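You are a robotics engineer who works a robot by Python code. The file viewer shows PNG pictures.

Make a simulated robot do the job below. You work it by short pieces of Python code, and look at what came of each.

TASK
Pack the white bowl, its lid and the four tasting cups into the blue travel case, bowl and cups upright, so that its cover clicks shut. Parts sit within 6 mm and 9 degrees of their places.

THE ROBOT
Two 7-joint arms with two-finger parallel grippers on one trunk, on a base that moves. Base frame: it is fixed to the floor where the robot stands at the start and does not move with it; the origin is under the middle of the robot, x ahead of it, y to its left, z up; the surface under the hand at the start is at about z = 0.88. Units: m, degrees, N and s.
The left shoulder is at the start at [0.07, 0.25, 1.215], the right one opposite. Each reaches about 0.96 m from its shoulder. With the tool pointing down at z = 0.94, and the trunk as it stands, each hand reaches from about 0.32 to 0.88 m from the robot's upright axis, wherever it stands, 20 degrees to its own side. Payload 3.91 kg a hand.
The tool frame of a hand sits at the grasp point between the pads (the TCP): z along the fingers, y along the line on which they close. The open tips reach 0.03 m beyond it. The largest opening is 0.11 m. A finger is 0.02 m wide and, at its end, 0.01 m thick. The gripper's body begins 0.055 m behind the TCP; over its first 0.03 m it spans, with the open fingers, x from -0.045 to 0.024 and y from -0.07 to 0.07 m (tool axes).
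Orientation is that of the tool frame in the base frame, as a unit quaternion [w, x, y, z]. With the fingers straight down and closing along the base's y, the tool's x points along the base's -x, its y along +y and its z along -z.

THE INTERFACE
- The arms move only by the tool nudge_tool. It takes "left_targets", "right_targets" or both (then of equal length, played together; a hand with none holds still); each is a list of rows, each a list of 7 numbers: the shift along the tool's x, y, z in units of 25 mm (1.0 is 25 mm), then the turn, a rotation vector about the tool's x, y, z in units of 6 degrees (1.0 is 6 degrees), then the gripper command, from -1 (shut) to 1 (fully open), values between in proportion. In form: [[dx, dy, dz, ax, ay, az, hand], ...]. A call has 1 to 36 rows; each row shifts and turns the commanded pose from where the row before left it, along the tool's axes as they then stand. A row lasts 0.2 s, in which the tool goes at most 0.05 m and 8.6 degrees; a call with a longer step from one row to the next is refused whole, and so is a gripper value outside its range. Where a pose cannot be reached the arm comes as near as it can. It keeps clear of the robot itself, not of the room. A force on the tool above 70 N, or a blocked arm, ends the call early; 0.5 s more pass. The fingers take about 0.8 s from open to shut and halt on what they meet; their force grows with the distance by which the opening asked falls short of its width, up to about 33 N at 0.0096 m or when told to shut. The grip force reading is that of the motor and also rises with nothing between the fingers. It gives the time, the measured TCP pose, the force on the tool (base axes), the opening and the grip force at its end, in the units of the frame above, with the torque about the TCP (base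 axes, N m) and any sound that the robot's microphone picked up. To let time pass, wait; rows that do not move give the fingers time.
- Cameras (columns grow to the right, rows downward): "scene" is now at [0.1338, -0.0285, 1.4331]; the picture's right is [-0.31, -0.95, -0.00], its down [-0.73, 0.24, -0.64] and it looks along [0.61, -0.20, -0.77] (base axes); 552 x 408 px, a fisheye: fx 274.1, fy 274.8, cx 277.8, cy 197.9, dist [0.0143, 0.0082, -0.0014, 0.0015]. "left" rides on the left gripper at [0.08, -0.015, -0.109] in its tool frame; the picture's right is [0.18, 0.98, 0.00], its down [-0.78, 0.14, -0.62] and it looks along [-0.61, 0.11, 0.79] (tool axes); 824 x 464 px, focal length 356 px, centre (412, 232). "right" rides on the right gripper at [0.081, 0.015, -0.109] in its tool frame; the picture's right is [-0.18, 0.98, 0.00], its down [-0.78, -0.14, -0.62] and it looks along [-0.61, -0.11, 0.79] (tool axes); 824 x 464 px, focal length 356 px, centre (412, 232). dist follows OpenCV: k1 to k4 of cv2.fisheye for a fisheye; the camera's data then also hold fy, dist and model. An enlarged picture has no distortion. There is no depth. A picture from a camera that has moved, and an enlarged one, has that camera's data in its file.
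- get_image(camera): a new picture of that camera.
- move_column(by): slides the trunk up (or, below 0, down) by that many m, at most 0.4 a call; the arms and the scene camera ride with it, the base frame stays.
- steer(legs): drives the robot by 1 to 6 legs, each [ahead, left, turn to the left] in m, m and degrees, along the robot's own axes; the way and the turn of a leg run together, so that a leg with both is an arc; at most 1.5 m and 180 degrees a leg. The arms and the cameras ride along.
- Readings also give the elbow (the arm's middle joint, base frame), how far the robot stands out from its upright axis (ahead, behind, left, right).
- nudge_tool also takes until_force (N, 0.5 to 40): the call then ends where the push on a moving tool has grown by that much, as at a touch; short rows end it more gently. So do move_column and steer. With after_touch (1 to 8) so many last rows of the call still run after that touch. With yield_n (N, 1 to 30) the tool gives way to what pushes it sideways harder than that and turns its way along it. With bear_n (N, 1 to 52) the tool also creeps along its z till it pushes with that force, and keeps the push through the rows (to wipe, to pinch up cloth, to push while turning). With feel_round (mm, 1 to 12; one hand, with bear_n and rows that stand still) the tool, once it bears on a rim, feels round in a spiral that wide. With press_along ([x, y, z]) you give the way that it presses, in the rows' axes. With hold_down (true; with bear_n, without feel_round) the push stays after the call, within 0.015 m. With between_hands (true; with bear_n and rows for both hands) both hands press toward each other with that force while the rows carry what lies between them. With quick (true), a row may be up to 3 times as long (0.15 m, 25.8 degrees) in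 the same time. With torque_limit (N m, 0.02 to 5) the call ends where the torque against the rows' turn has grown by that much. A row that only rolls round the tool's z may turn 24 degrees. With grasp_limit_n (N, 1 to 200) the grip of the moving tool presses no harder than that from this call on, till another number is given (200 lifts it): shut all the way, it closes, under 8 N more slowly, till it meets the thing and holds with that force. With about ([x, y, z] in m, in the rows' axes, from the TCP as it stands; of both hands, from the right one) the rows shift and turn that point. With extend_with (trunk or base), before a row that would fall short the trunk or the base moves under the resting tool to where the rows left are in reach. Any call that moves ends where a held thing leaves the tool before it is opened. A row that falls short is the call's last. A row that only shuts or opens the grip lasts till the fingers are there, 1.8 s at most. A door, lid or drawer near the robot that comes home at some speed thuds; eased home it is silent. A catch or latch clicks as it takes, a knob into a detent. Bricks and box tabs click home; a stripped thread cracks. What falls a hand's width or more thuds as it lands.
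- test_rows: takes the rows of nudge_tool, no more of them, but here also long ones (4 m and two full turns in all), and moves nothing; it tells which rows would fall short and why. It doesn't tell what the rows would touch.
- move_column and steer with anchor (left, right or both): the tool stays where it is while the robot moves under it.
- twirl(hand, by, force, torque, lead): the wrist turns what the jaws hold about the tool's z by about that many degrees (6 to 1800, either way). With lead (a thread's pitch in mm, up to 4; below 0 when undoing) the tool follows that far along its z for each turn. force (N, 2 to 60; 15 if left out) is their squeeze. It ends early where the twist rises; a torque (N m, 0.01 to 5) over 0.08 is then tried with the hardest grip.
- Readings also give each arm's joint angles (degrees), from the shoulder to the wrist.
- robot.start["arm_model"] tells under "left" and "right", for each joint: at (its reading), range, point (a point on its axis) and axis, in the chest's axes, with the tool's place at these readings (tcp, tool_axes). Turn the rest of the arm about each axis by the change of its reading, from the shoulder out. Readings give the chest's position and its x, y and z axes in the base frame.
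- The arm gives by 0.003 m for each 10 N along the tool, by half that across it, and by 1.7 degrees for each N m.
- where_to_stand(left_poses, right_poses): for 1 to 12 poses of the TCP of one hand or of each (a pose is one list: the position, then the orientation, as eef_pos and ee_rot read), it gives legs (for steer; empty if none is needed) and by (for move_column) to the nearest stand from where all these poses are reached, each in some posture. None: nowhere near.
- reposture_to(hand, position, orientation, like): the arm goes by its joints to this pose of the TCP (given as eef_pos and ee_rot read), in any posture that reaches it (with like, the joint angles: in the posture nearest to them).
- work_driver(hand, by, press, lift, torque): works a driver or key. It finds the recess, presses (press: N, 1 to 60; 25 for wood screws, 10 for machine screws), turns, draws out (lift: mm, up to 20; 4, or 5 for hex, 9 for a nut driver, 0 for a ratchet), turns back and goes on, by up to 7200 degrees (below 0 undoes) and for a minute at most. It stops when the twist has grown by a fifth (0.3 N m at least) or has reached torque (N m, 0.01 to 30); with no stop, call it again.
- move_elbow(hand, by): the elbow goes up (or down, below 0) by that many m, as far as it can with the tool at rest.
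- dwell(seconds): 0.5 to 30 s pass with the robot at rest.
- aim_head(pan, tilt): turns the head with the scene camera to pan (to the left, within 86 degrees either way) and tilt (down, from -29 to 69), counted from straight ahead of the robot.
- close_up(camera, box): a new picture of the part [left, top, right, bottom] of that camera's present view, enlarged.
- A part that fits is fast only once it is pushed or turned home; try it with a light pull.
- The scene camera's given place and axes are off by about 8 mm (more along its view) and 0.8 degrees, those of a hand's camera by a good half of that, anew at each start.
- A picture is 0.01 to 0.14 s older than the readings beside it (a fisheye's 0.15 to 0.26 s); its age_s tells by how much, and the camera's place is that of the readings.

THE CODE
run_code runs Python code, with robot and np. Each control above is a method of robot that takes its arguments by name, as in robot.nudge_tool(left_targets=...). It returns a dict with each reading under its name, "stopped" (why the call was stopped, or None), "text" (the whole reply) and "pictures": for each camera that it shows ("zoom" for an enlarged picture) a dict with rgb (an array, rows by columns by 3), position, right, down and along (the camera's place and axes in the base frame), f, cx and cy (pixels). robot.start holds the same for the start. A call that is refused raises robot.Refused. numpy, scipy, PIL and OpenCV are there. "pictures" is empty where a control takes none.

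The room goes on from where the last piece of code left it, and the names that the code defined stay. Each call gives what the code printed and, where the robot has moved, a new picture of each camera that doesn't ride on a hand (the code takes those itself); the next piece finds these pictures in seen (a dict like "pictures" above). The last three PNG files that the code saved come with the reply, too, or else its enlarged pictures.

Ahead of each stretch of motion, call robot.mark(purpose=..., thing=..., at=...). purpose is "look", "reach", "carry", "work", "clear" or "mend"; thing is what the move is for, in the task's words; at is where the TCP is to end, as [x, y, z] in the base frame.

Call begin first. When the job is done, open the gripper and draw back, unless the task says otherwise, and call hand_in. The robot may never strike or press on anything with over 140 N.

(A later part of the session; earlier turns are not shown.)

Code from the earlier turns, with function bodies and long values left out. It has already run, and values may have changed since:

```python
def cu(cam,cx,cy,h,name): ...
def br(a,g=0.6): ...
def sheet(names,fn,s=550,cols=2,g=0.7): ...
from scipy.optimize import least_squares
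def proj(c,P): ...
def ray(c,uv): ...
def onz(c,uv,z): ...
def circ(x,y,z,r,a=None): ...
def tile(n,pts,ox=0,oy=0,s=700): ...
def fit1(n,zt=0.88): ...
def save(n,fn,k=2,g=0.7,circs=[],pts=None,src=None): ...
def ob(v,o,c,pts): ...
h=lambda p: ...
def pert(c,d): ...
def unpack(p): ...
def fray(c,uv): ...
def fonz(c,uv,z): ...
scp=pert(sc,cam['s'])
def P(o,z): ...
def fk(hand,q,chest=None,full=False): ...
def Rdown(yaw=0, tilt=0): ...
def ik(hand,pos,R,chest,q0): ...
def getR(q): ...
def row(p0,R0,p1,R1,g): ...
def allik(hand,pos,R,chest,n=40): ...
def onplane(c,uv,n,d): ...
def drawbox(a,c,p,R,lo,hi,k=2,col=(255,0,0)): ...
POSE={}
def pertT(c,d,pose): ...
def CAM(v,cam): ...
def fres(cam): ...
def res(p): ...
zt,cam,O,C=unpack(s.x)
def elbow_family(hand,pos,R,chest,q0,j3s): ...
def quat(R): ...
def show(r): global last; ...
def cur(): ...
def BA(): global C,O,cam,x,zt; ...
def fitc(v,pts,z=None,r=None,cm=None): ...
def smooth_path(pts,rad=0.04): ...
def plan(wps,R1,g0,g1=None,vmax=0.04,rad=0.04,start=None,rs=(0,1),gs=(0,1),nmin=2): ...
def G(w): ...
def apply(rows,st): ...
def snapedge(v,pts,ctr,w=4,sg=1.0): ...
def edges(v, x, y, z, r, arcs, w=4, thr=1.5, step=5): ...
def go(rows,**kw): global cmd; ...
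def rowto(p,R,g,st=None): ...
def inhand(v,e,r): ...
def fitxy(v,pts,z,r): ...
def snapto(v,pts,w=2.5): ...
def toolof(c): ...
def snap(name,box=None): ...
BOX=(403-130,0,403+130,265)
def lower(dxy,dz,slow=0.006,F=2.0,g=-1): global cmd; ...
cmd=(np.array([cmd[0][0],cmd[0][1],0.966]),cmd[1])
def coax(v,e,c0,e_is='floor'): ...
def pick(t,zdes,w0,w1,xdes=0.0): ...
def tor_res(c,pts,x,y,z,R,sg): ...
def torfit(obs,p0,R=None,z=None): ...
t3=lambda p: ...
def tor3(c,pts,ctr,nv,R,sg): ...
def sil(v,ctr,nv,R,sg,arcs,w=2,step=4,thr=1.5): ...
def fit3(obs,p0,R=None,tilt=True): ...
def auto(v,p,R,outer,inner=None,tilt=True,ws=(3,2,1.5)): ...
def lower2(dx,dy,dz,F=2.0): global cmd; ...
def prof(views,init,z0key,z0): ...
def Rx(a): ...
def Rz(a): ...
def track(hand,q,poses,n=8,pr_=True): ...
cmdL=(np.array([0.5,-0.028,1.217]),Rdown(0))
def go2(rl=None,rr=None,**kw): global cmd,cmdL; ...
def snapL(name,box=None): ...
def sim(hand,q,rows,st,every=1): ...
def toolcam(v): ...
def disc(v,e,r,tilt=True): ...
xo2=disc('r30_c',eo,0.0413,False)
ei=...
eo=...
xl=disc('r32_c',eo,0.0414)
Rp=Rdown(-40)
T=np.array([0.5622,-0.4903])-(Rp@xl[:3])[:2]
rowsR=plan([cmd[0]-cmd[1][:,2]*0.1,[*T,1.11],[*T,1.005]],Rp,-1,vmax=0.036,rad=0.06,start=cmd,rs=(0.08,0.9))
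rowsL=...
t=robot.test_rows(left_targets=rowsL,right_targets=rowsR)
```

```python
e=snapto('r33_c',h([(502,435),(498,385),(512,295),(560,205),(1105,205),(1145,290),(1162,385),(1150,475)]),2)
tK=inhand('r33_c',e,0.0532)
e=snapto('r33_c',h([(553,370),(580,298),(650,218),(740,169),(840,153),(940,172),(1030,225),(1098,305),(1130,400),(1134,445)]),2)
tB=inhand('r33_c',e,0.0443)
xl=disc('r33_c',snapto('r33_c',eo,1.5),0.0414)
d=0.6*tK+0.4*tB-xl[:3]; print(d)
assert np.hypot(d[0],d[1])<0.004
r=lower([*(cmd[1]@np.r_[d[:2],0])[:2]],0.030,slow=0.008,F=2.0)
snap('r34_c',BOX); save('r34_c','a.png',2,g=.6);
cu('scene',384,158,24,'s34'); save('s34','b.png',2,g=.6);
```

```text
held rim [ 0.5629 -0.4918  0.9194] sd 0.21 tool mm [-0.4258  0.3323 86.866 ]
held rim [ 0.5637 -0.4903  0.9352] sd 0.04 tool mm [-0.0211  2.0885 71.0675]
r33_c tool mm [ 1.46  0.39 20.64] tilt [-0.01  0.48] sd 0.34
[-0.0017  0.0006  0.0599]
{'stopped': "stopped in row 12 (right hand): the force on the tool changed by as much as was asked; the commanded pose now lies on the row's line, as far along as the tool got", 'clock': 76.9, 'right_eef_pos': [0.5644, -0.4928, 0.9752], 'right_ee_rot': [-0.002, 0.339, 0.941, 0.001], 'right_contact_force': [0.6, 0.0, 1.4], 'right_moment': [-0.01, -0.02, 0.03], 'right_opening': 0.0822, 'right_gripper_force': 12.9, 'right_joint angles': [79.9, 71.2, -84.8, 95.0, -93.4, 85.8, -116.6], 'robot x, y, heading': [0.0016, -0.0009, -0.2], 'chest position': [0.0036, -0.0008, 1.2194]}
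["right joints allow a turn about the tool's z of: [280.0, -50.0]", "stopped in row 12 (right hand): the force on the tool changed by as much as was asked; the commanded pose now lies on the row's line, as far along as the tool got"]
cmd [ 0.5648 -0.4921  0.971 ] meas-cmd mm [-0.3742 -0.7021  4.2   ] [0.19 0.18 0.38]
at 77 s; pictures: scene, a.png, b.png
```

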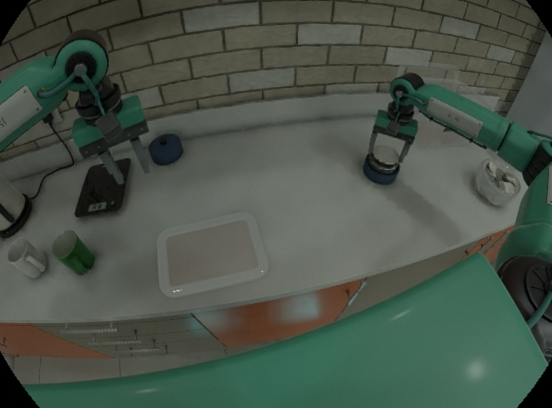

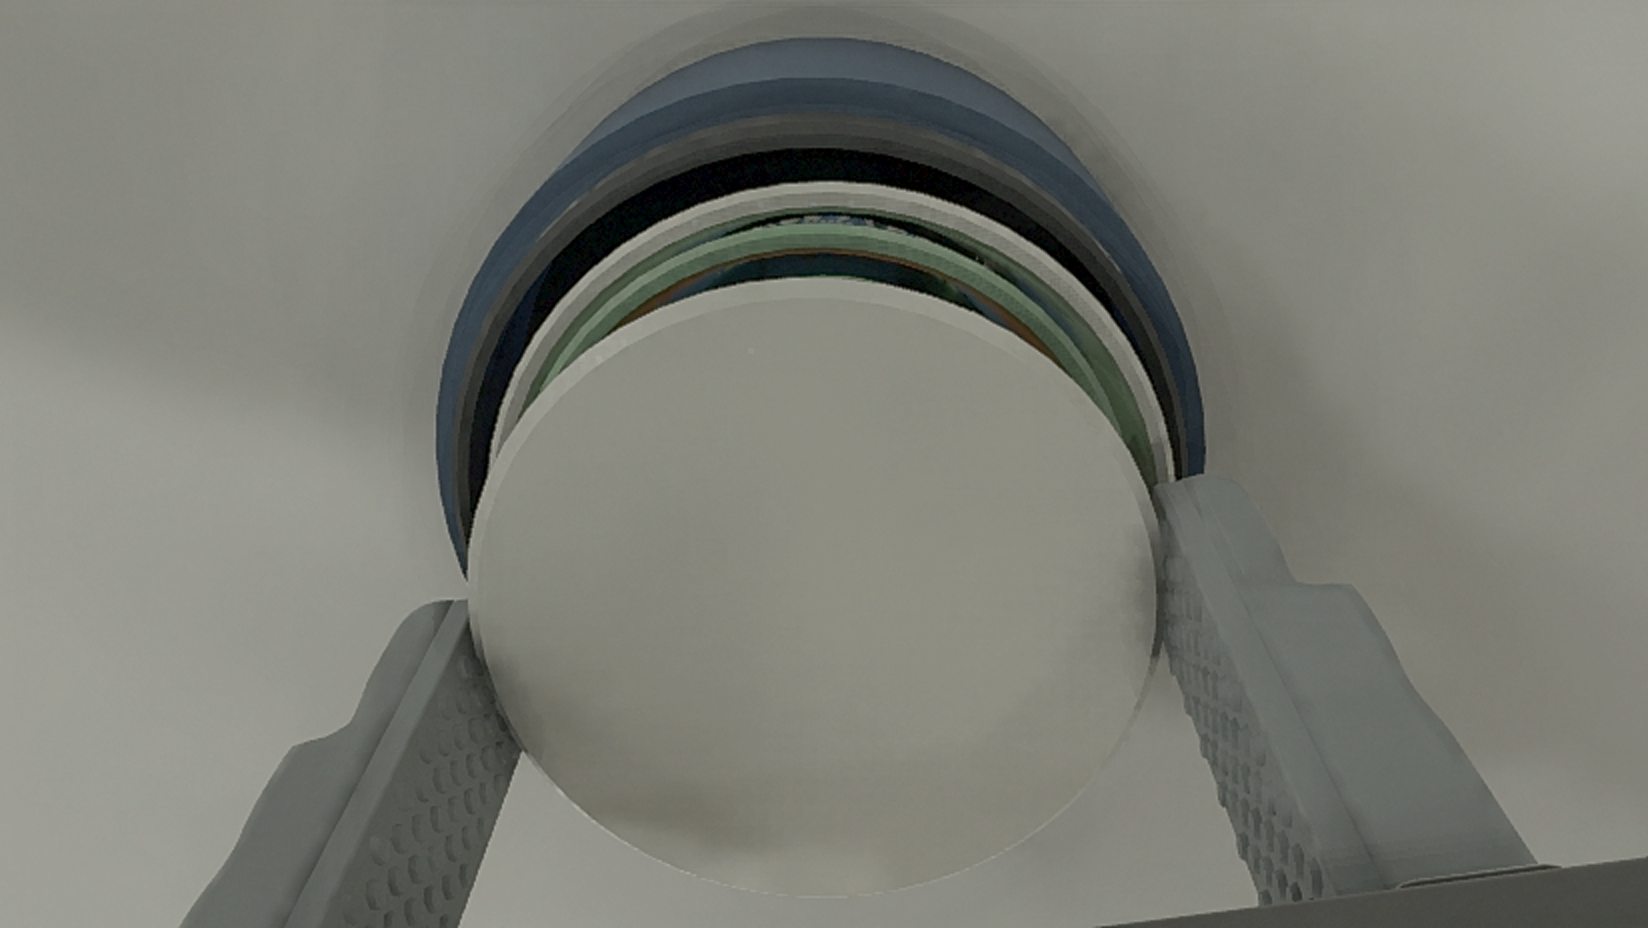

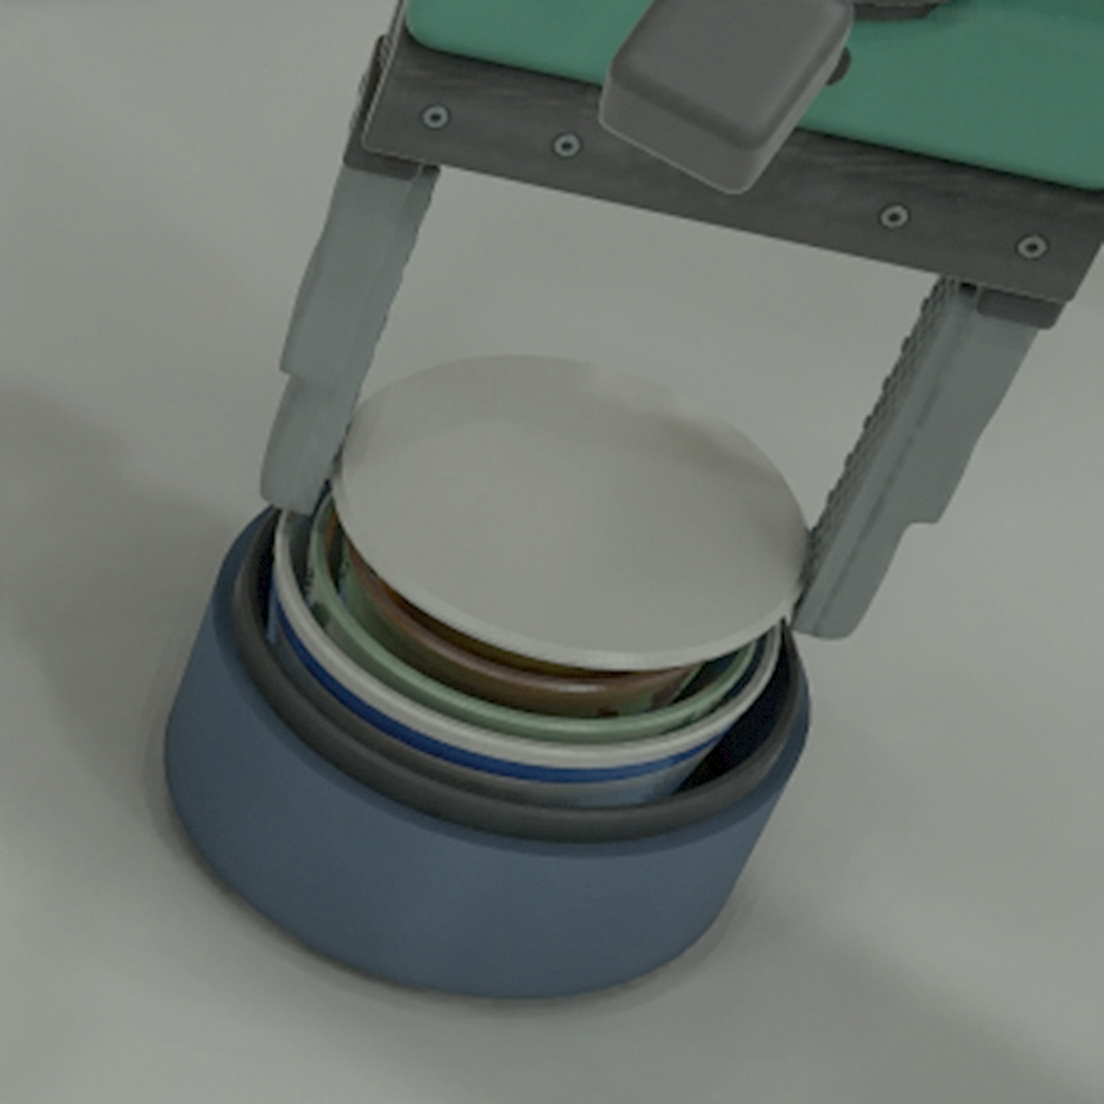

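```python
e=snapto('r34_c',h([(458,560),(436,440),(452,335),(505,232),(1135,238),(1185,335),(1206,440)]),2)
tK=inhand('r34_c',e,0.0532); xl=disc('r34_c',snapto('r34_c',eo,1.5),0.0414,False)
robot.mark(purpose='clear',thing="white bowl's lid",at=[0.565,-0.492,1.03])
r=go([[0,0,0,0,0,0,G(0.094)]])
snap('r35_c',BOX); save('r35_c','a.png',2,g=.6);
```

```text
held rim [ 0.5638 -0.4907  0.9192] sd 0.04 tool mm [ 2.3871  0.2269 54.8569]
r34_c tool mm [ 1.43  0.5  20.68] tilt [0. 0.] sd 0.36
{'stopped': None, 'clock': 77.5, 'right_eef_pos': [0.5643, -0.4923, 0.9747], 'right_ee_rot': [0.001, 0.341, 0.94, 0.002], 'right_contact_force': [0.4, 0.6, 0.0], 'right_moment': [0.02, 0.01, 0.01], 'right_opening': 0.0938, 'right_gripper_force': 0.2, 'right_joint angles': [79.8, 71.5, -84.8, 95.5, -93.8, 85.4, -116.3], 'robot x, y, heading': [0.0016, -0.0009, -0.2], 'chest position': [0.0037, -0.0009, 1.2194]}
["right joints allow a turn about the tool's z of: [280.0, -50.0]"]
cmd [ 0.5648 -0.4921  0.9752] meas-cmd mm [-0.4742 -0.2021 -0.5   ] [ 0.18 -0.19  0.12]
at 78 s; pictures: scene, a.png
```

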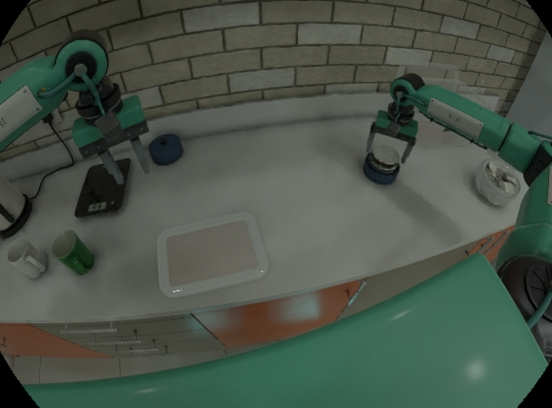

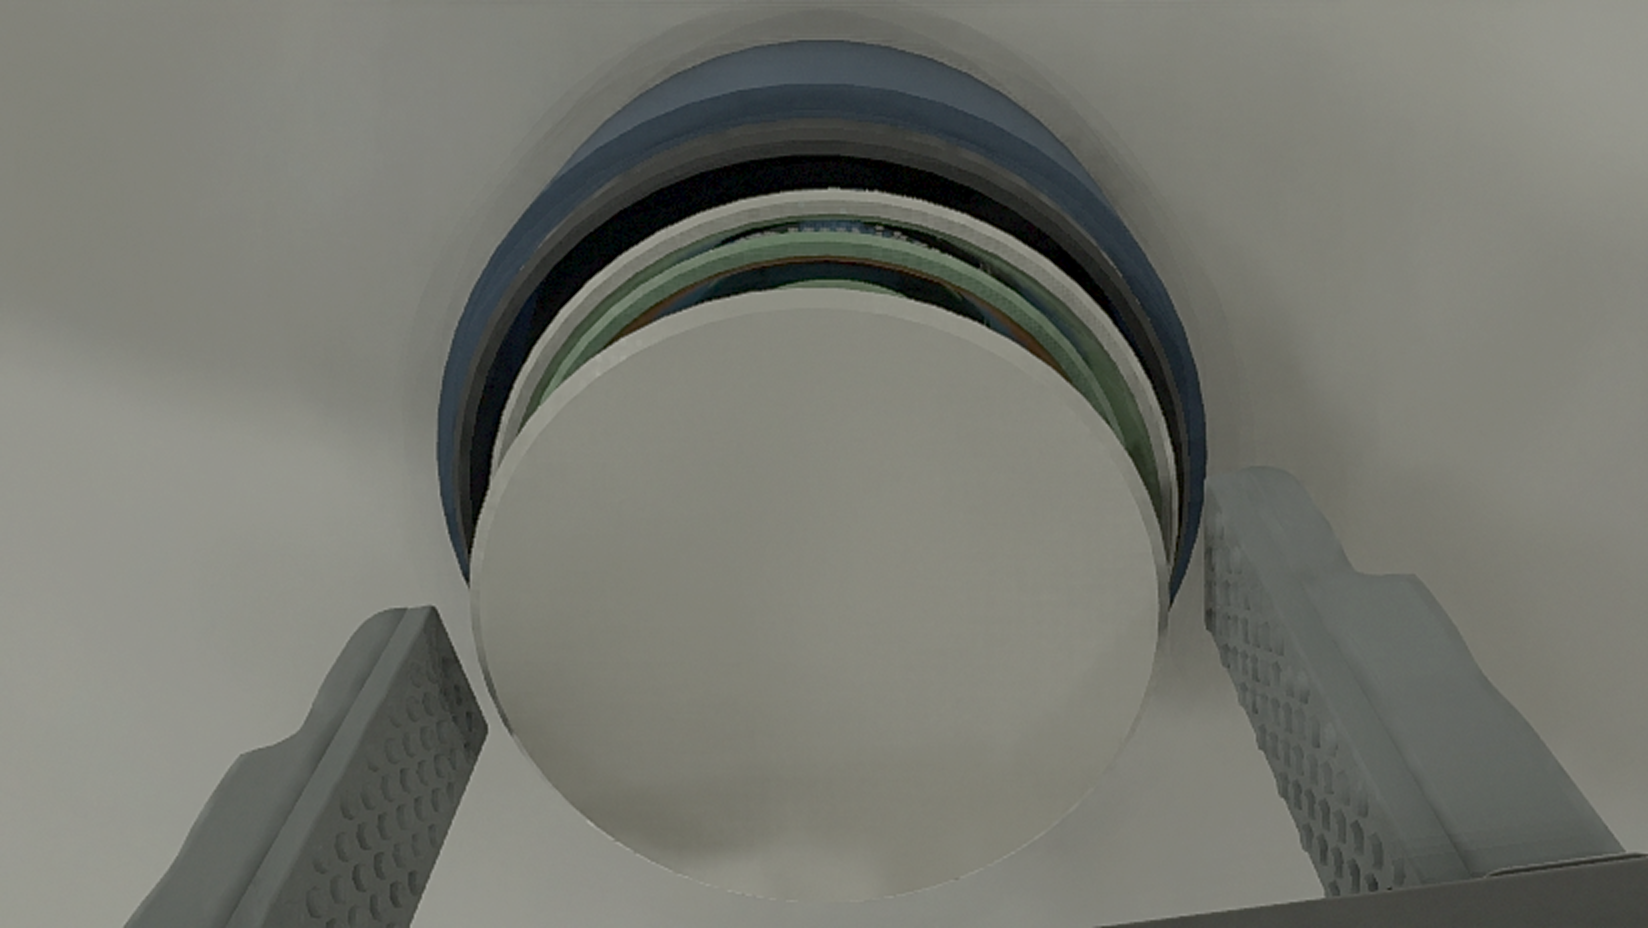

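```python
rows=plan([[cmd[0][0],cmd[0][1],1.04]],cmd[1],G(0.094),vmax=0.03,start=cmd)
r=go(rows)
snap('r36_c',BOX); save('r36_c','a.png',2,g=.6);
robot.mark(purpose='reach',thing="travel case's cover",at=[0.853,0.117,0.96])
r=show(robot.steer(legs=[[0.033,0.30,0]])); print(r['text'])
```

```text
{'stopped': None, 'clock': 78.6, 'right_eef_pos': [0.5664, -0.4922, 1.0388], 'right_ee_rot': [0.001, 0.34, 0.94, 0.002], 'right_contact_force': [0.1, 0.5, 0.2], 'right_moment': [-0.04, 0.0, 0.0], 'right_opening': 0.0938, 'right_gripper_force': 0.0, 'right_joint angles': [84.4, 71.6, -81.2, 95.9, -91.5, 93.2, -116.2], 'robot x, y, heading': [0.0016, -0.0009, -0.2], 'chest position': [0.0038, -0.0009, 1.2194]}
["right joints allow a turn about the tool's z of: [280.0, -50.0]"]
cmd [ 0.5648 -0.4921  1.04  ] meas-cmd mm [ 1.6258 -0.1021 -1.2   ] [ 0.18 -0.19  0.23]
{'stopped': None, 'clock': 81.1, 'right_eef_pos': [0.597, -0.2, 1.0385], 'right_ee_rot': [0.001, 0.341, 0.94, 0.0], 'right_contact_force': [-1.1, 0.5, -0.1], 'right_moment': [-0.02, -0.01, 0.02], 'right_opening': 0.0938, 'right_gripper_force': 0.1, 'right_joint angles': [84.5, 71.5, -81.2, 95.9, -91.6, 93.5, -116.1], 'robot x, y, heading': [0.0353, 0.2914, -0.2], 'chest position': [0.0384, 0.2923, 1.2196]}
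clock: 81.1
left_eef_pos: [0.5326, 0.4143, 1.1603]
left_ee_rot: [-0.001, -0.088, 0.996, -0.003]
left_contact_force: [0.2, -0.1, 0.3]
left_moment: [0.0, 0.01, -0.01]
left_opening: 0.04
left_gripper_force: 0.0
left_joint angles: [102.9, 37.1, -84.4, 112.4, -75.5, 97.9, -93.0]
left_elbow: [0.4261, 0.7636, 1.2979]
right_eef_pos: [0.597, -0.2, 1.0385]
right_ee_rot: [0.001, 0.341, 0.94, 0.0]
right_contact_force: [-1.1, 0.5, -0.1]
right_moment: [-0.02, -0.01, 0.02]
right_opening: 0.0938
right_gripper_force: 0.1
right_joint angles: [84.5, 71.5, -81.2, 95.9, -91.6, 93.5, -116.1]
right_elbow: [0.246, -0.331, 1.2077]
trunk travel left (down, up): [-0.654, 0.286]
robot x, y, heading: [0.0353, 0.2914, -0.2]
stands out: [0.619, 0.29, 0.546, 0.694]
chest position: [0.0384, 0.2923, 1.2196]
chest axes: [[1.0, -0.0017, -0.0037], [0.0017, 1.0, 0.0004], [0.0037, -0.0004, 1.0]]
head pan, tilt: [-18.2, 50.2]
at 81 s; pictures: scene, a.png
```

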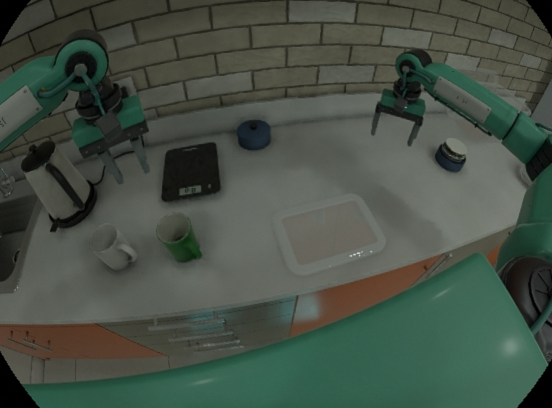

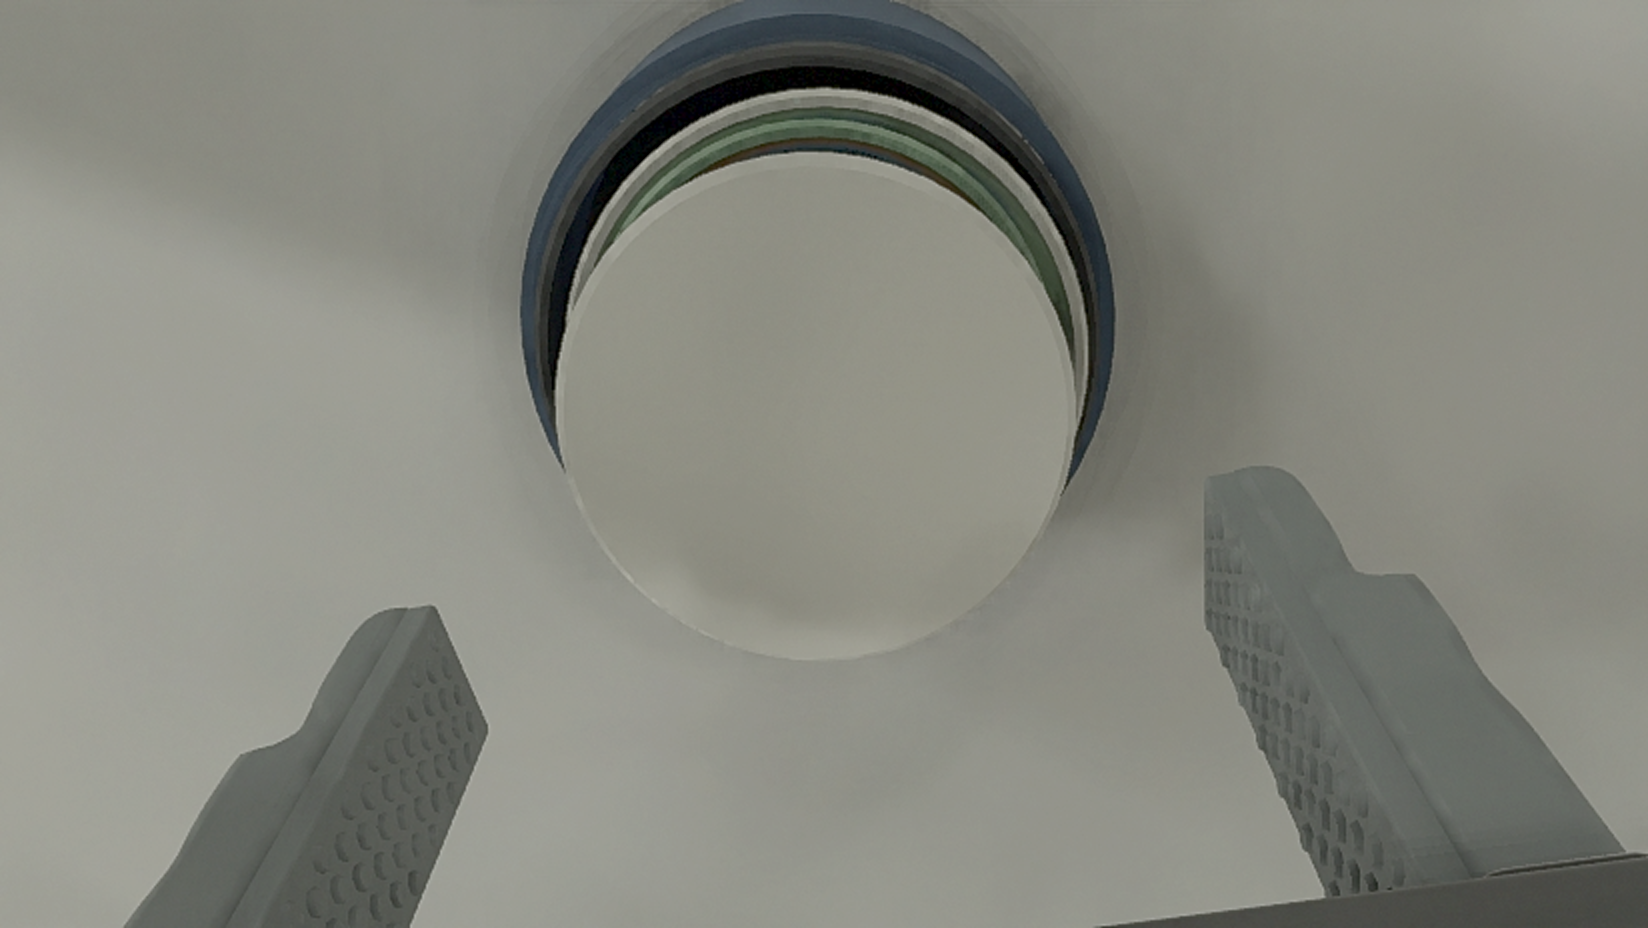

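```python
cmd=(cmd[0]+[0.0337,0.2923,0],cmd[1]); cmdL=(cmdL[0]+[0.0337,0.2923,0],cmdL[1])
ch=(np.array(last['chest position']),np.array(last['chest axes']).T)
V=np.array([0.8527,0.117])
cu('scene',254,134,24,'s37'); save('s37','b.png',2,g=.55,src=CAM('s37',cam),circs=[(*V,zt+0.0005,0.0533),(*V,zt+0.0611,0.0119)]);
rows=plan([[*V,1.04],[*V,0.982]],Rdown(-8),G(0.094),G(0.046),vmax=0.04,rad=0.04,start=cmd,rs=(0,0.7),gs=(0.1,0.7))
sim('right',last['right_joint angles'],rows,cmd)
print(len(rows),robot.test_rows(right_targets=rows)['text'])
print(robot.test_rows(right_targets=rows+[[0,0,1,0,0,0,0]])['text'])
```

```text
right end q [  85.    9.  -85.   30.  -96.   88. -151.] max err 0.0 min elbow z 1.188 end elbow [0.5  0.   1.19] max wrist z 1.23
14 every row is in reach
every row is in reach
at 81 s; pictures: scene, b.png
```

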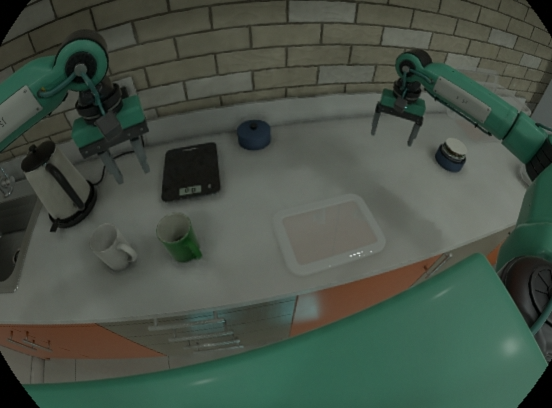

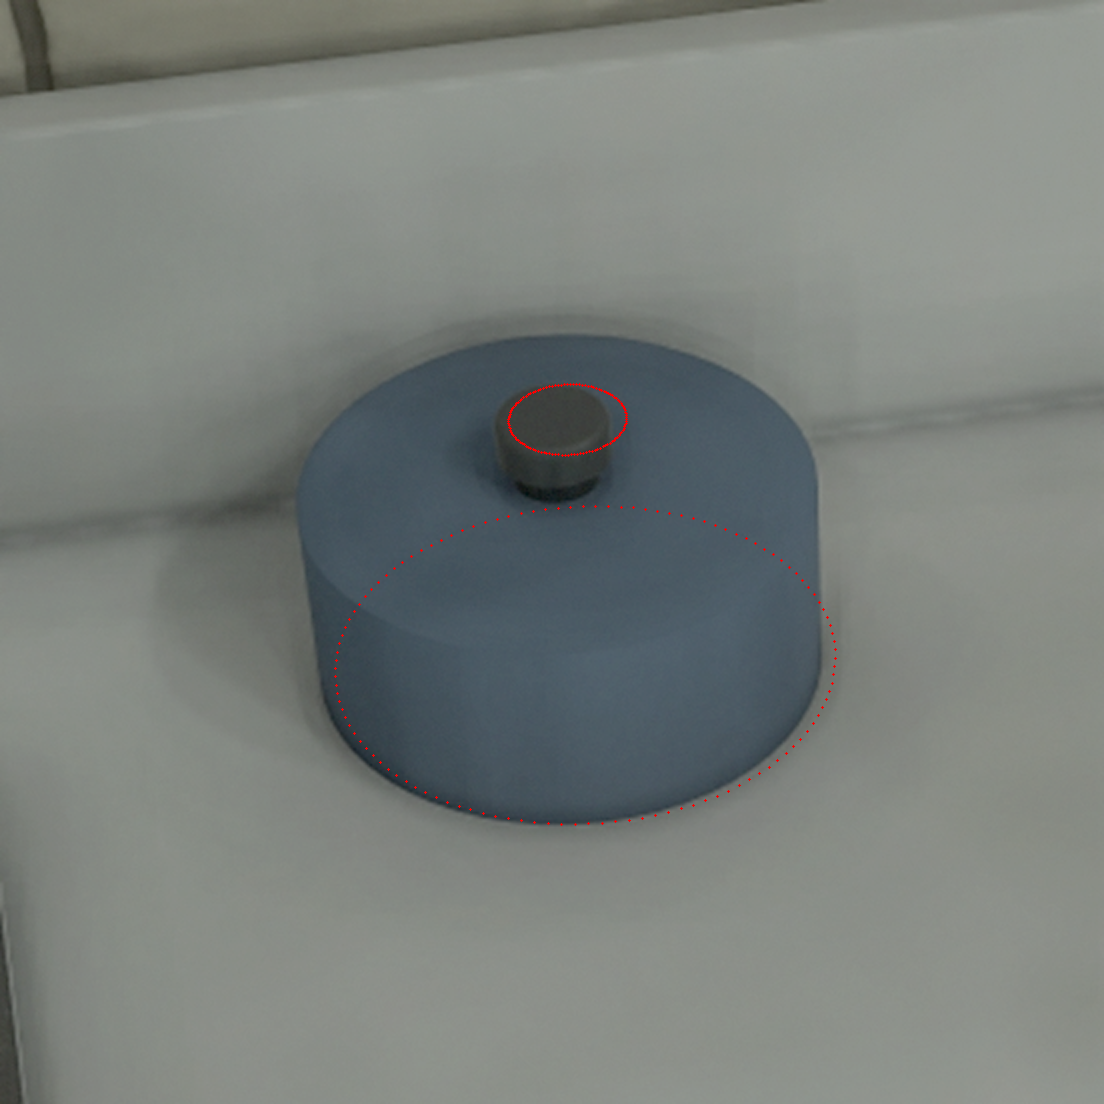

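```python
V=np.array([0.8527,0.119])
rows=plan([[*V,1.04],[*V,0.982]],Rdown(-8),G(0.094),G(0.046),vmax=0.04,rad=0.04,start=cmd,rs=(0,0.7),gs=(0.1,0.7))
r=go(rows)
snap('r38_c',BOX); save('r38_c','a.png',2,g=.55);
```

```text
{'stopped': None, 'clock': 84.9, 'right_eef_pos': [0.8512, 0.1211, 0.9787], 'right_ee_rot': [0.001, 0.067, 0.998, -0.002], 'right_contact_force': [0.5, 0.4, -0.5], 'right_moment': [0.02, 0.02, -0.01], 'right_opening': 0.0456, 'right_gripper_force': 0.1, 'right_joint angles': [84.8, 9.9, -83.9, 33.6, -97.5, 88.3, -148.9], 'robot x, y, heading': [0.0353, 0.2913, -0.2], 'chest position': [0.0389, 0.2925, 1.2194]}
["right joints allow a turn about the tool's z of: [320.0, -20.0]"]
cmd [0.8527 0.119  0.982 ] meas-cmd mm [-1.5  2.1 -3.3] [-0.24 -0.1   0.32]
at 85 s; pictures: scene, a.png
```

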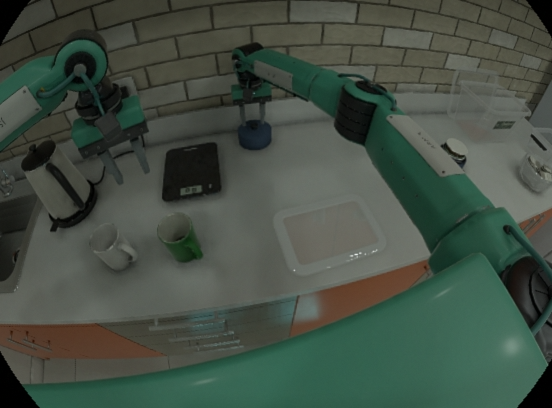

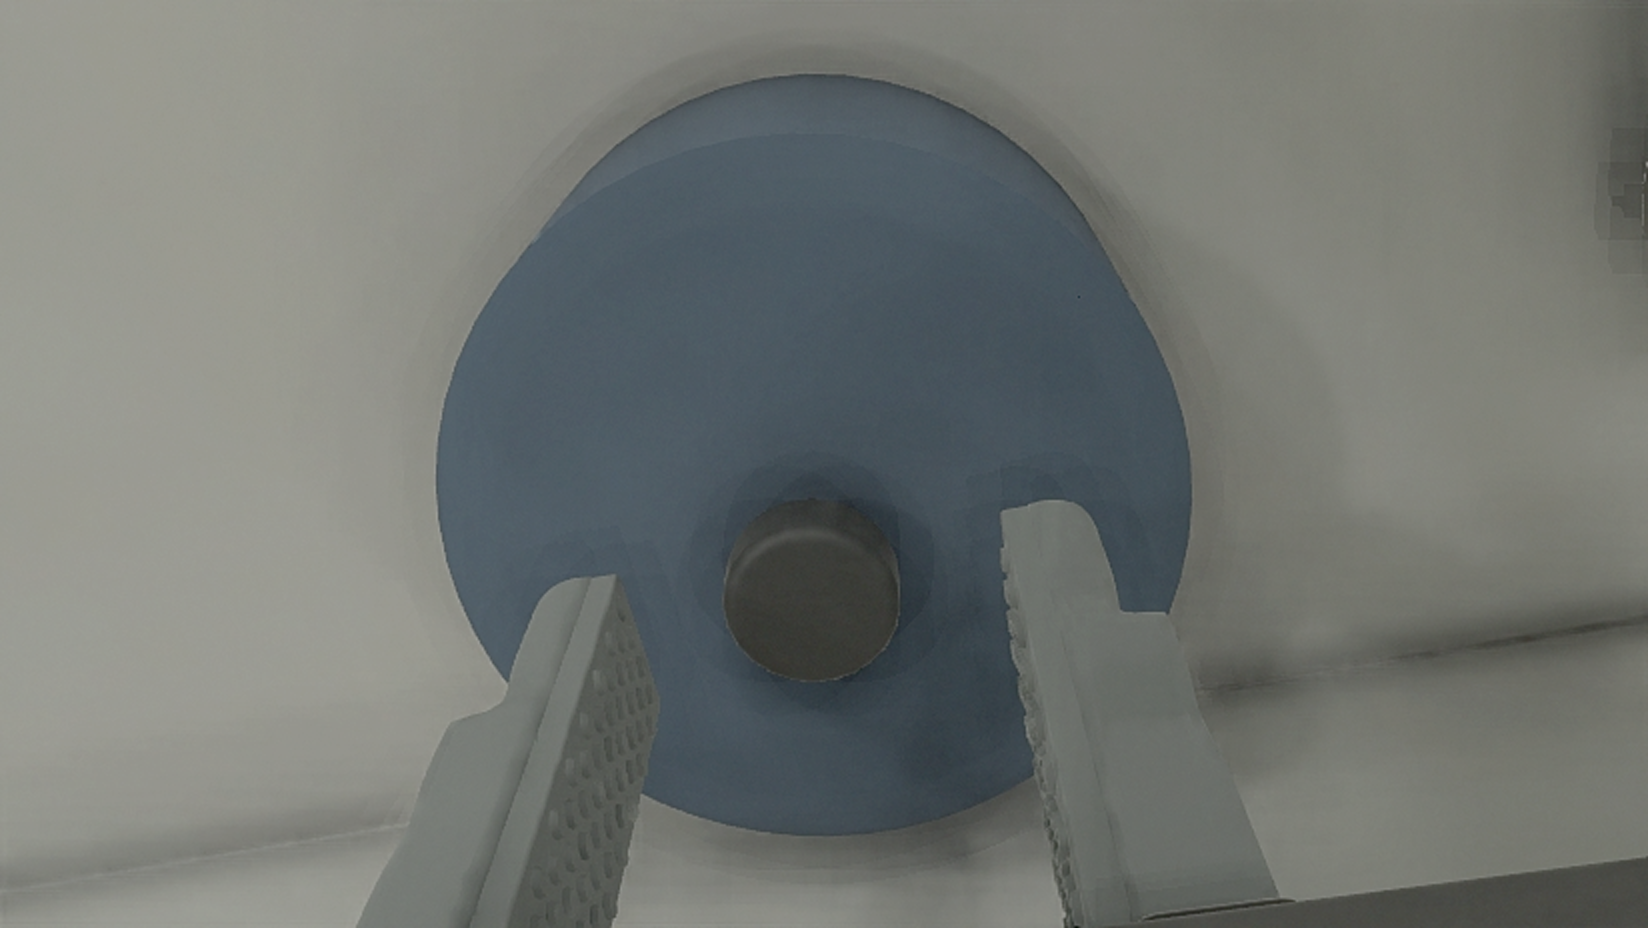

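```python
ev=snapto('r38_c',h([(505,680),(460,600),(436,480),(455,365),(500,285),(1135,305),(1175,390),(1192,490),(1175,590),(1020,780),(920,822),(815,835),(720,824),(650,797)]),2)
xv=disc('r38_c',ev,0.0532); xv2=disc('r38_c',ev,0.0532,False); print(POSE['r38_c'][0])
def coaxT(v,e,ctr):
    c=toolcam(v); d=ray(c,e)
    f=lambda p:(np.linalg.norm((c['position']+d*((p[0]-c['position'][2])/d[:,2])[:,None])[:,:2]-ctr[:2],axis=1)-p[1])*1000
    s=least_squares(f,[ctr[2],.02],x_scale=.001); print('z,r',(s.x*1000).round(2),round(np.std(s.fun),2)); return s.x
coaxT('r38_c',snapto('r38_c',h([(724,600),(735,640),(770,671),(813,681),(855,671),(888,640),(900,600)]),1.5),xv2)
coaxT('r38_c',snapto('r38_c',h([(570,195),(640,130),(730,86),(820,73),(910,88),(1000,133),(1070,202)]),2),xv2)
coaxT('r38_c',snapto('r38_c',h([(570,212),(640,170),(730,141),(815,133),(900,143),(990,175),(1060,222)]),3),xv2)
```

```text
r38_c tool mm [-2.83 -1.78 54.26] tilt [0.23 0.1 ] sd 0.03
r38_c tool mm [-2.78 -1.76 54.38] tilt [0. 0.] sd 0.04
[0.8537 0.1202 0.9782]
z,r [37.72 11.63] 0.15
z,r [97.73 53.25] 0.02
z,r [53.12 53.22] 0.04
at 85 s; pictures: none, as the robot has not moved
```

```python
d=np.array([xv2[0],xv2[1],0.0178])/0.025
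r=go([[*(d*0.6),0,0,0,G(0.044)],[*(d*0.4),0,0,0,G(0.038)],[0,0,0,0,0,0,-1]],grasp_limit_n=30)
snap('r39_c',BOX); save('r39_c','a.png',2,g=.55);
```

```text
{'stopped': None, 'clock': 86.2, 'right_eef_pos': [0.8552, 0.1177, 0.9609], 'right_ee_rot': [0.0, 0.068, 0.998, -0.003], 'right_contact_force': [0.1, 0.1, 0.7], 'right_moment': [0.04, -0.01, 0.0], 'right_opening': 0.0224, 'right_gripper_force': 33.4, 'right_joint angles': [83.6, 8.7, -84.2, 30.5, -97.7, 86.9, -150.7], 'robot x, y, heading': [0.0353, 0.2913, -0.2], 'chest position': [0.0389, 0.2926, 1.2194]}
["right joints allow a turn about the tool's z of: [320.0, -20.0]"]
cmd [0.8552 0.1169 0.9642] meas-cmd mm [-0.0068  0.8278 -3.3   ] [-0.34  0.02  0.2 ]
at 86 s; pictures: scene, a.png
```

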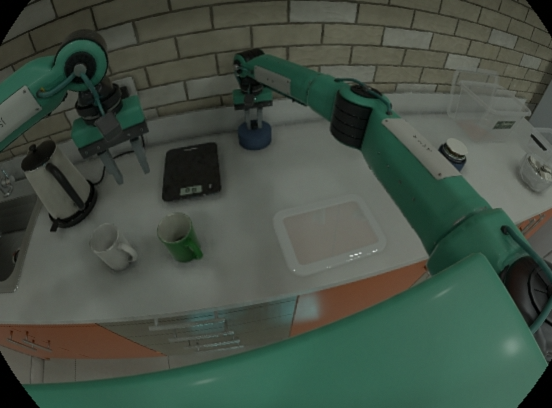

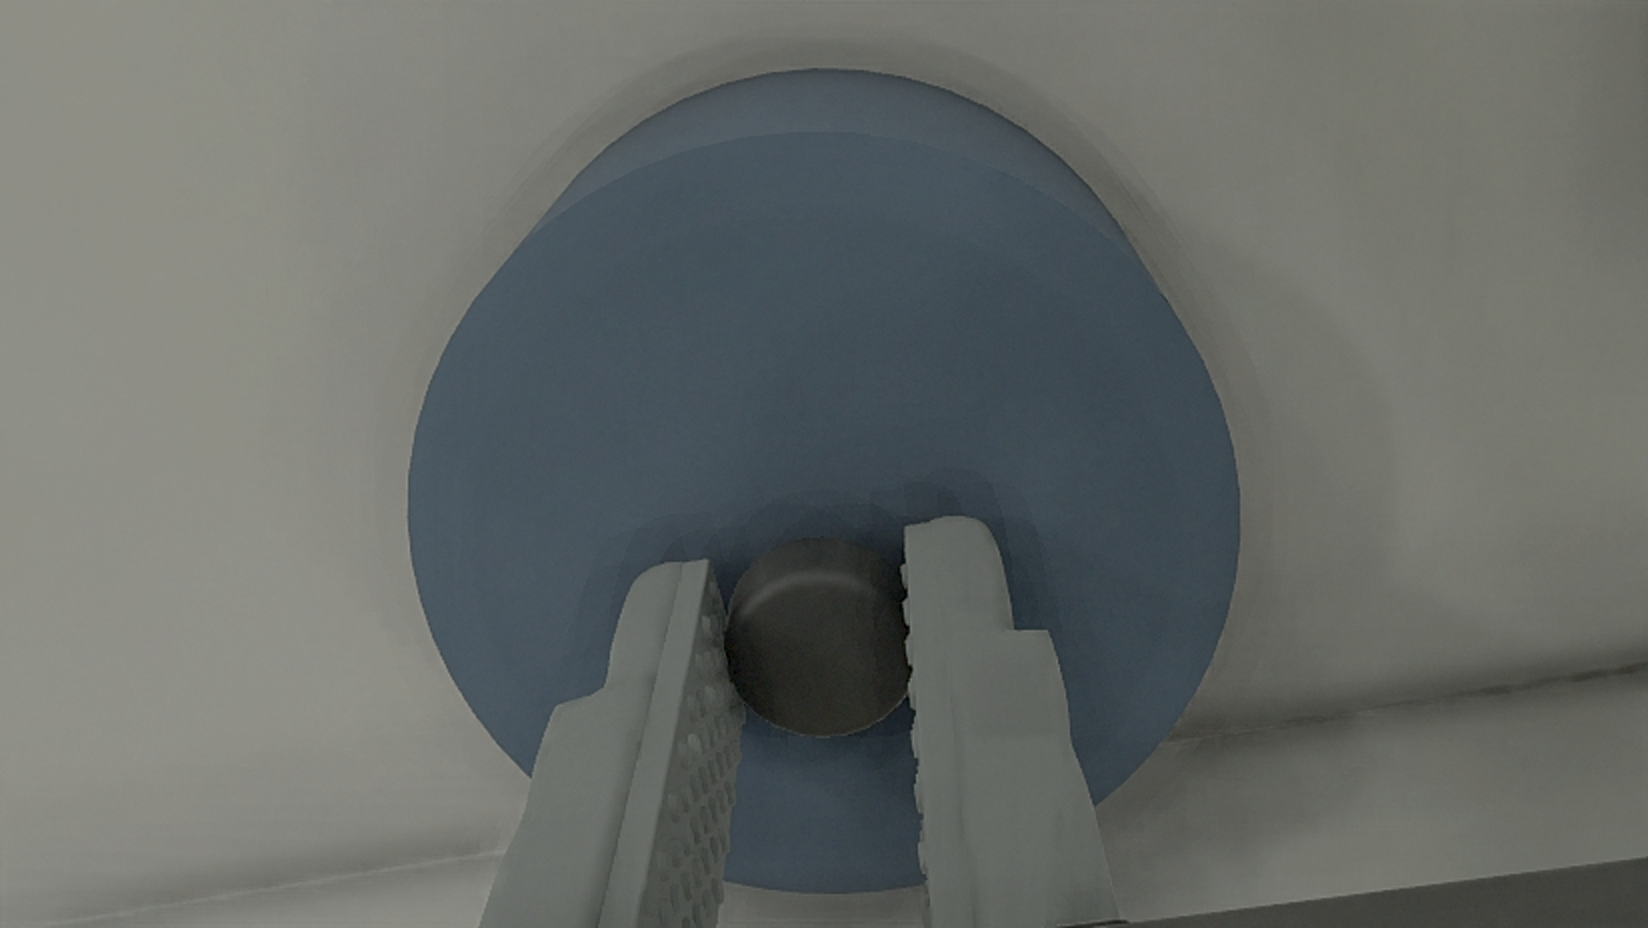

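```python
cmd=(cmd[0]+[0,0,-0.002],cmd[1])
ev2=snapto('r39_c',h([(525,772),(450,680),(408,510),(425,390),(480,292),(1165,302),(1218,395),(1240,510),(1220,650),(1165,745),(1105,800),(900,888),(825,893),(740,886)]),2)
xv=disc('r39_c',ev2,0.0532)
Rc=Rdown(-60); T=np.array([0.5635,-0.4907])-(Rc@xv[:3])[:2]
rows=plan([[cmd[0][0]-0.008,cmd[0][1],1.06],[*T,1.085],[*T,1.05]],Rc,-1,vmax=0.042,rad=0.05,start=cmd,rs=(0.2,0.9))
sim('right',last['right_joint angles'],rows,cmd)
t=robot.test_rows(right_targets=rows); print(len(rows),t['text'])
if 'every row' in t['text']:
    robot.mark(purpose='carry',thing="travel case's cover",at=[float(T[0]),float(T[1]),1.005])
    r=go(rows)
    snap('r40_c',BOX); save('r40_c','a.png',2,g=.55);
    cu('scene',453,148,26,'s40'); save('s40','b.png',2,g=.55);
```

```text
r39_c tool mm [-0.16  0.59 35.84] tilt [0.58 0.57] sd 0.19
right end q [  86.   75.  -80.   54.  -94.   94. -141.] max err 0.0 min elbow z 1.185 end elbow [ 0.23 -0.34  1.22] max wrist z 1.27
21 every row is in reach
{'stopped': None, 'clock': 91.6, 'right_eef_pos': [0.5642, -0.4922, 1.0494], 'right_ee_rot': [0.001, 0.499, 0.867, -0.001], 'right_contact_force': [0.5, 0.3, -0.1], 'right_moment': [0.02, 0.0, -0.03], 'right_opening': 0.0224, 'right_gripper_force': 32.7, 'right_joint angles': [85.2, 75.6, -78.4, 55.4, -95.1, 94.7, -140.8], 'robot x, y, heading': [0.0353, 0.2913, -0.2], 'chest position': [0.0374, 0.2897, 1.2189]}
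["right joints allow a turn about the tool's z of: [310.0, -30.0]"]
cmd [ 0.5629 -0.4909  1.05  ] meas-cmd mm [ 1.2944 -1.3404 -0.6   ] [-0.16 -0.04  0.16]
at 92 s; pictures: scene, a.png, b.png
```

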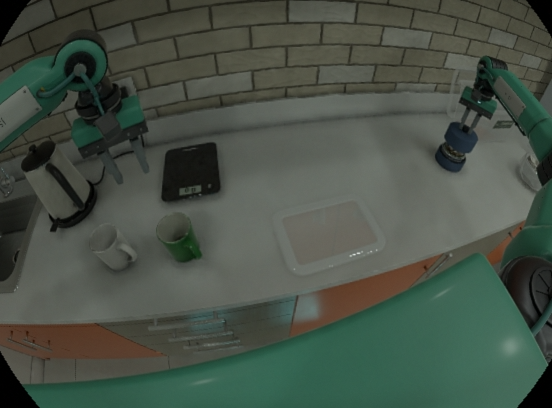

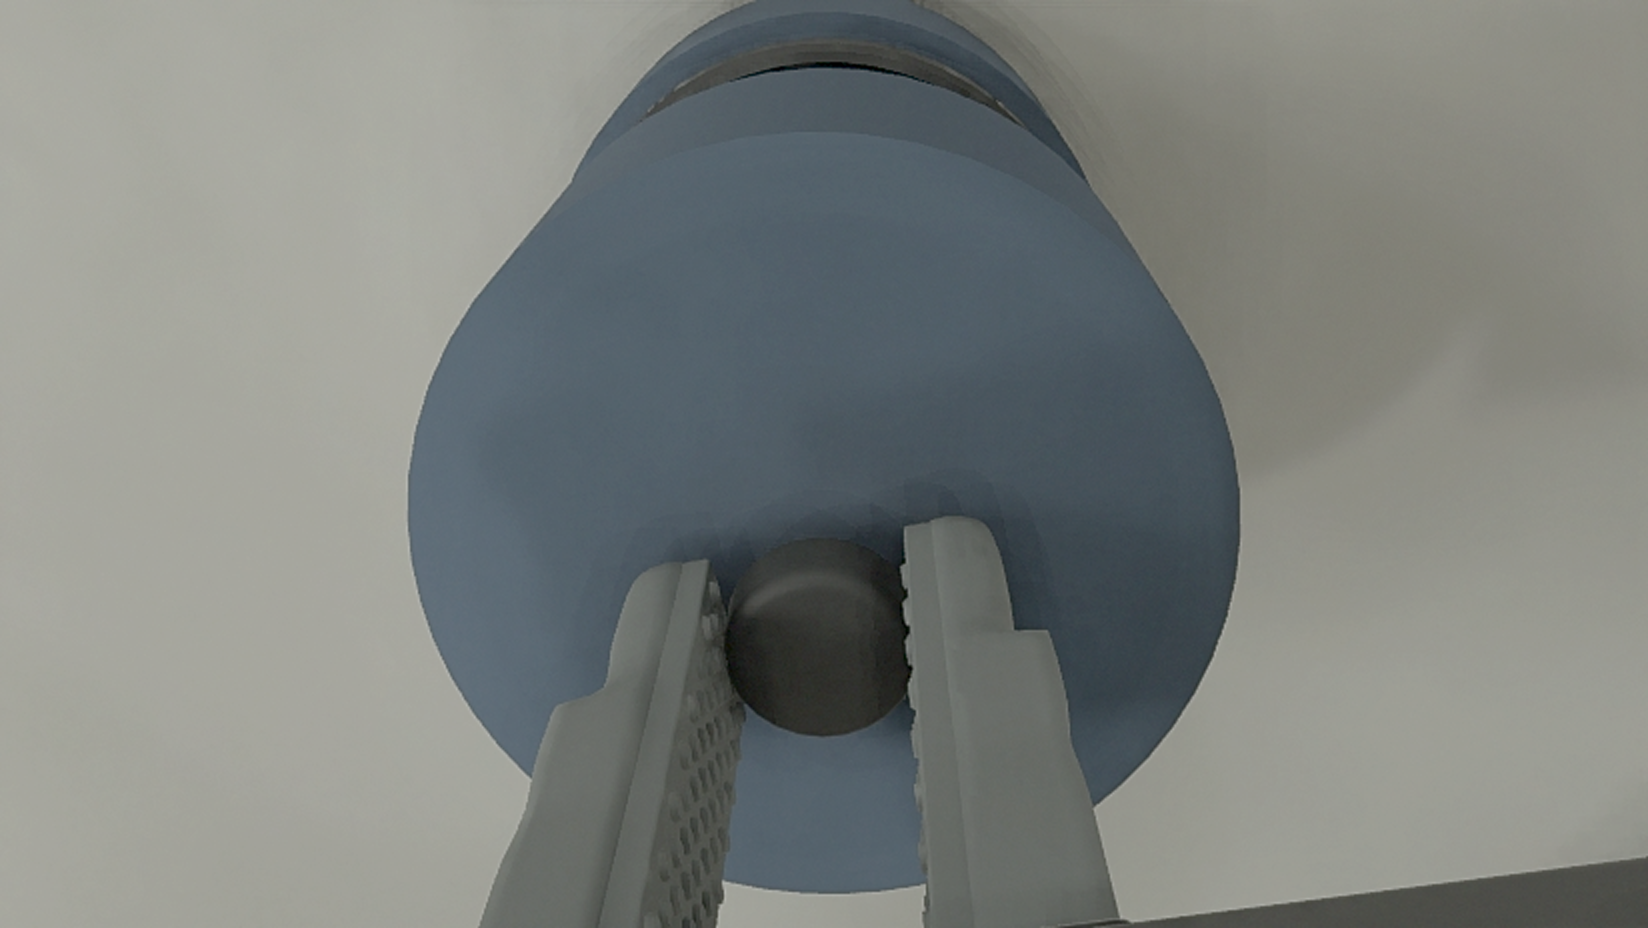

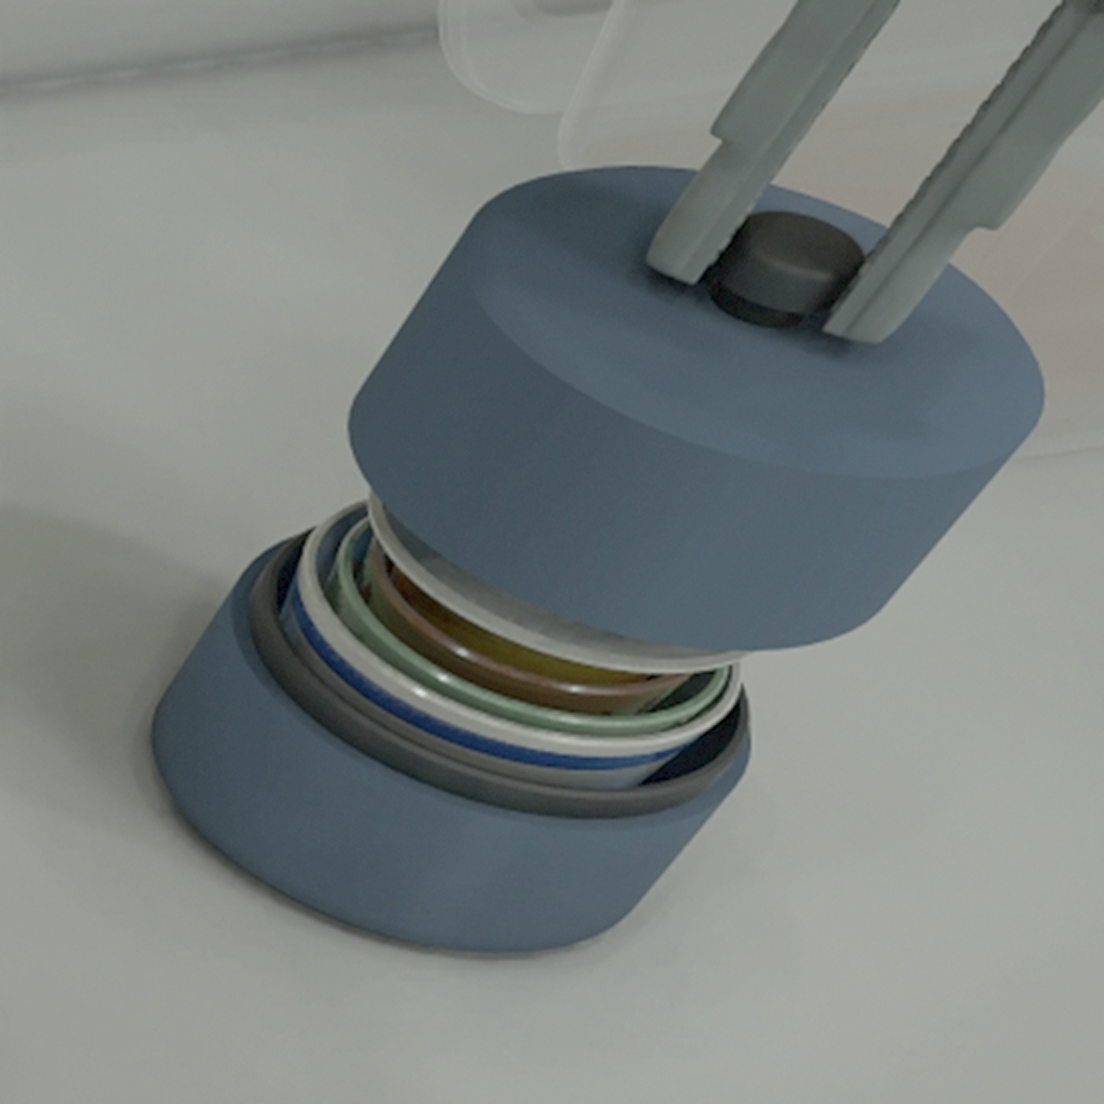

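```python
def xyT(v,e,z,r):
    c=toolcam(v); d=ray(c,e); a=(c['position']+d*((z-c['position'][2])/d[:,2])[:,None])[:,:2]
    s=least_squares(lambda p:(np.linalg.norm(a-p,axis=1)-r)*1000,[0,0],x_scale=.001); print(v,'xy',(s.x*1000).round(2),round(np.std(s.fun),2)); return s.x
snap('r40_z',(410-95,0,410+95,80)); save('r40_z','a.png',2,g=.5);
ecb=snapto('r39_c',h([(565,200),(640,127),(730,82),(825,68),(920,83),(1015,130),(1090,203)]),2)
xv=disc('r39_c',ev2,0.0532,False); zb=coaxT('r39_c',ecb,xv); cb=xyT('r39_c',ecb,xv[2]+0.0435,0.0532)
zs=POSE['r40_c'][0][2]-0.9192
e=snapto('r40_c',h([(578,172),(600,132),(640,88),(1040,108),(1065,143),(1082,175)]),2)
ks=xyT('r40_c',e,zs,0.0532)
```

```text
r39_c tool mm [-0.04  0.77 36.16] tilt [0. 0.] sd 0.23
z,r [87.76 52.14] 0.35
r39_c xy [-0.37  0.22] 0.51
r40_c xy [1.47 0.19] 0.22
at 92 s; pictures: a.png
```

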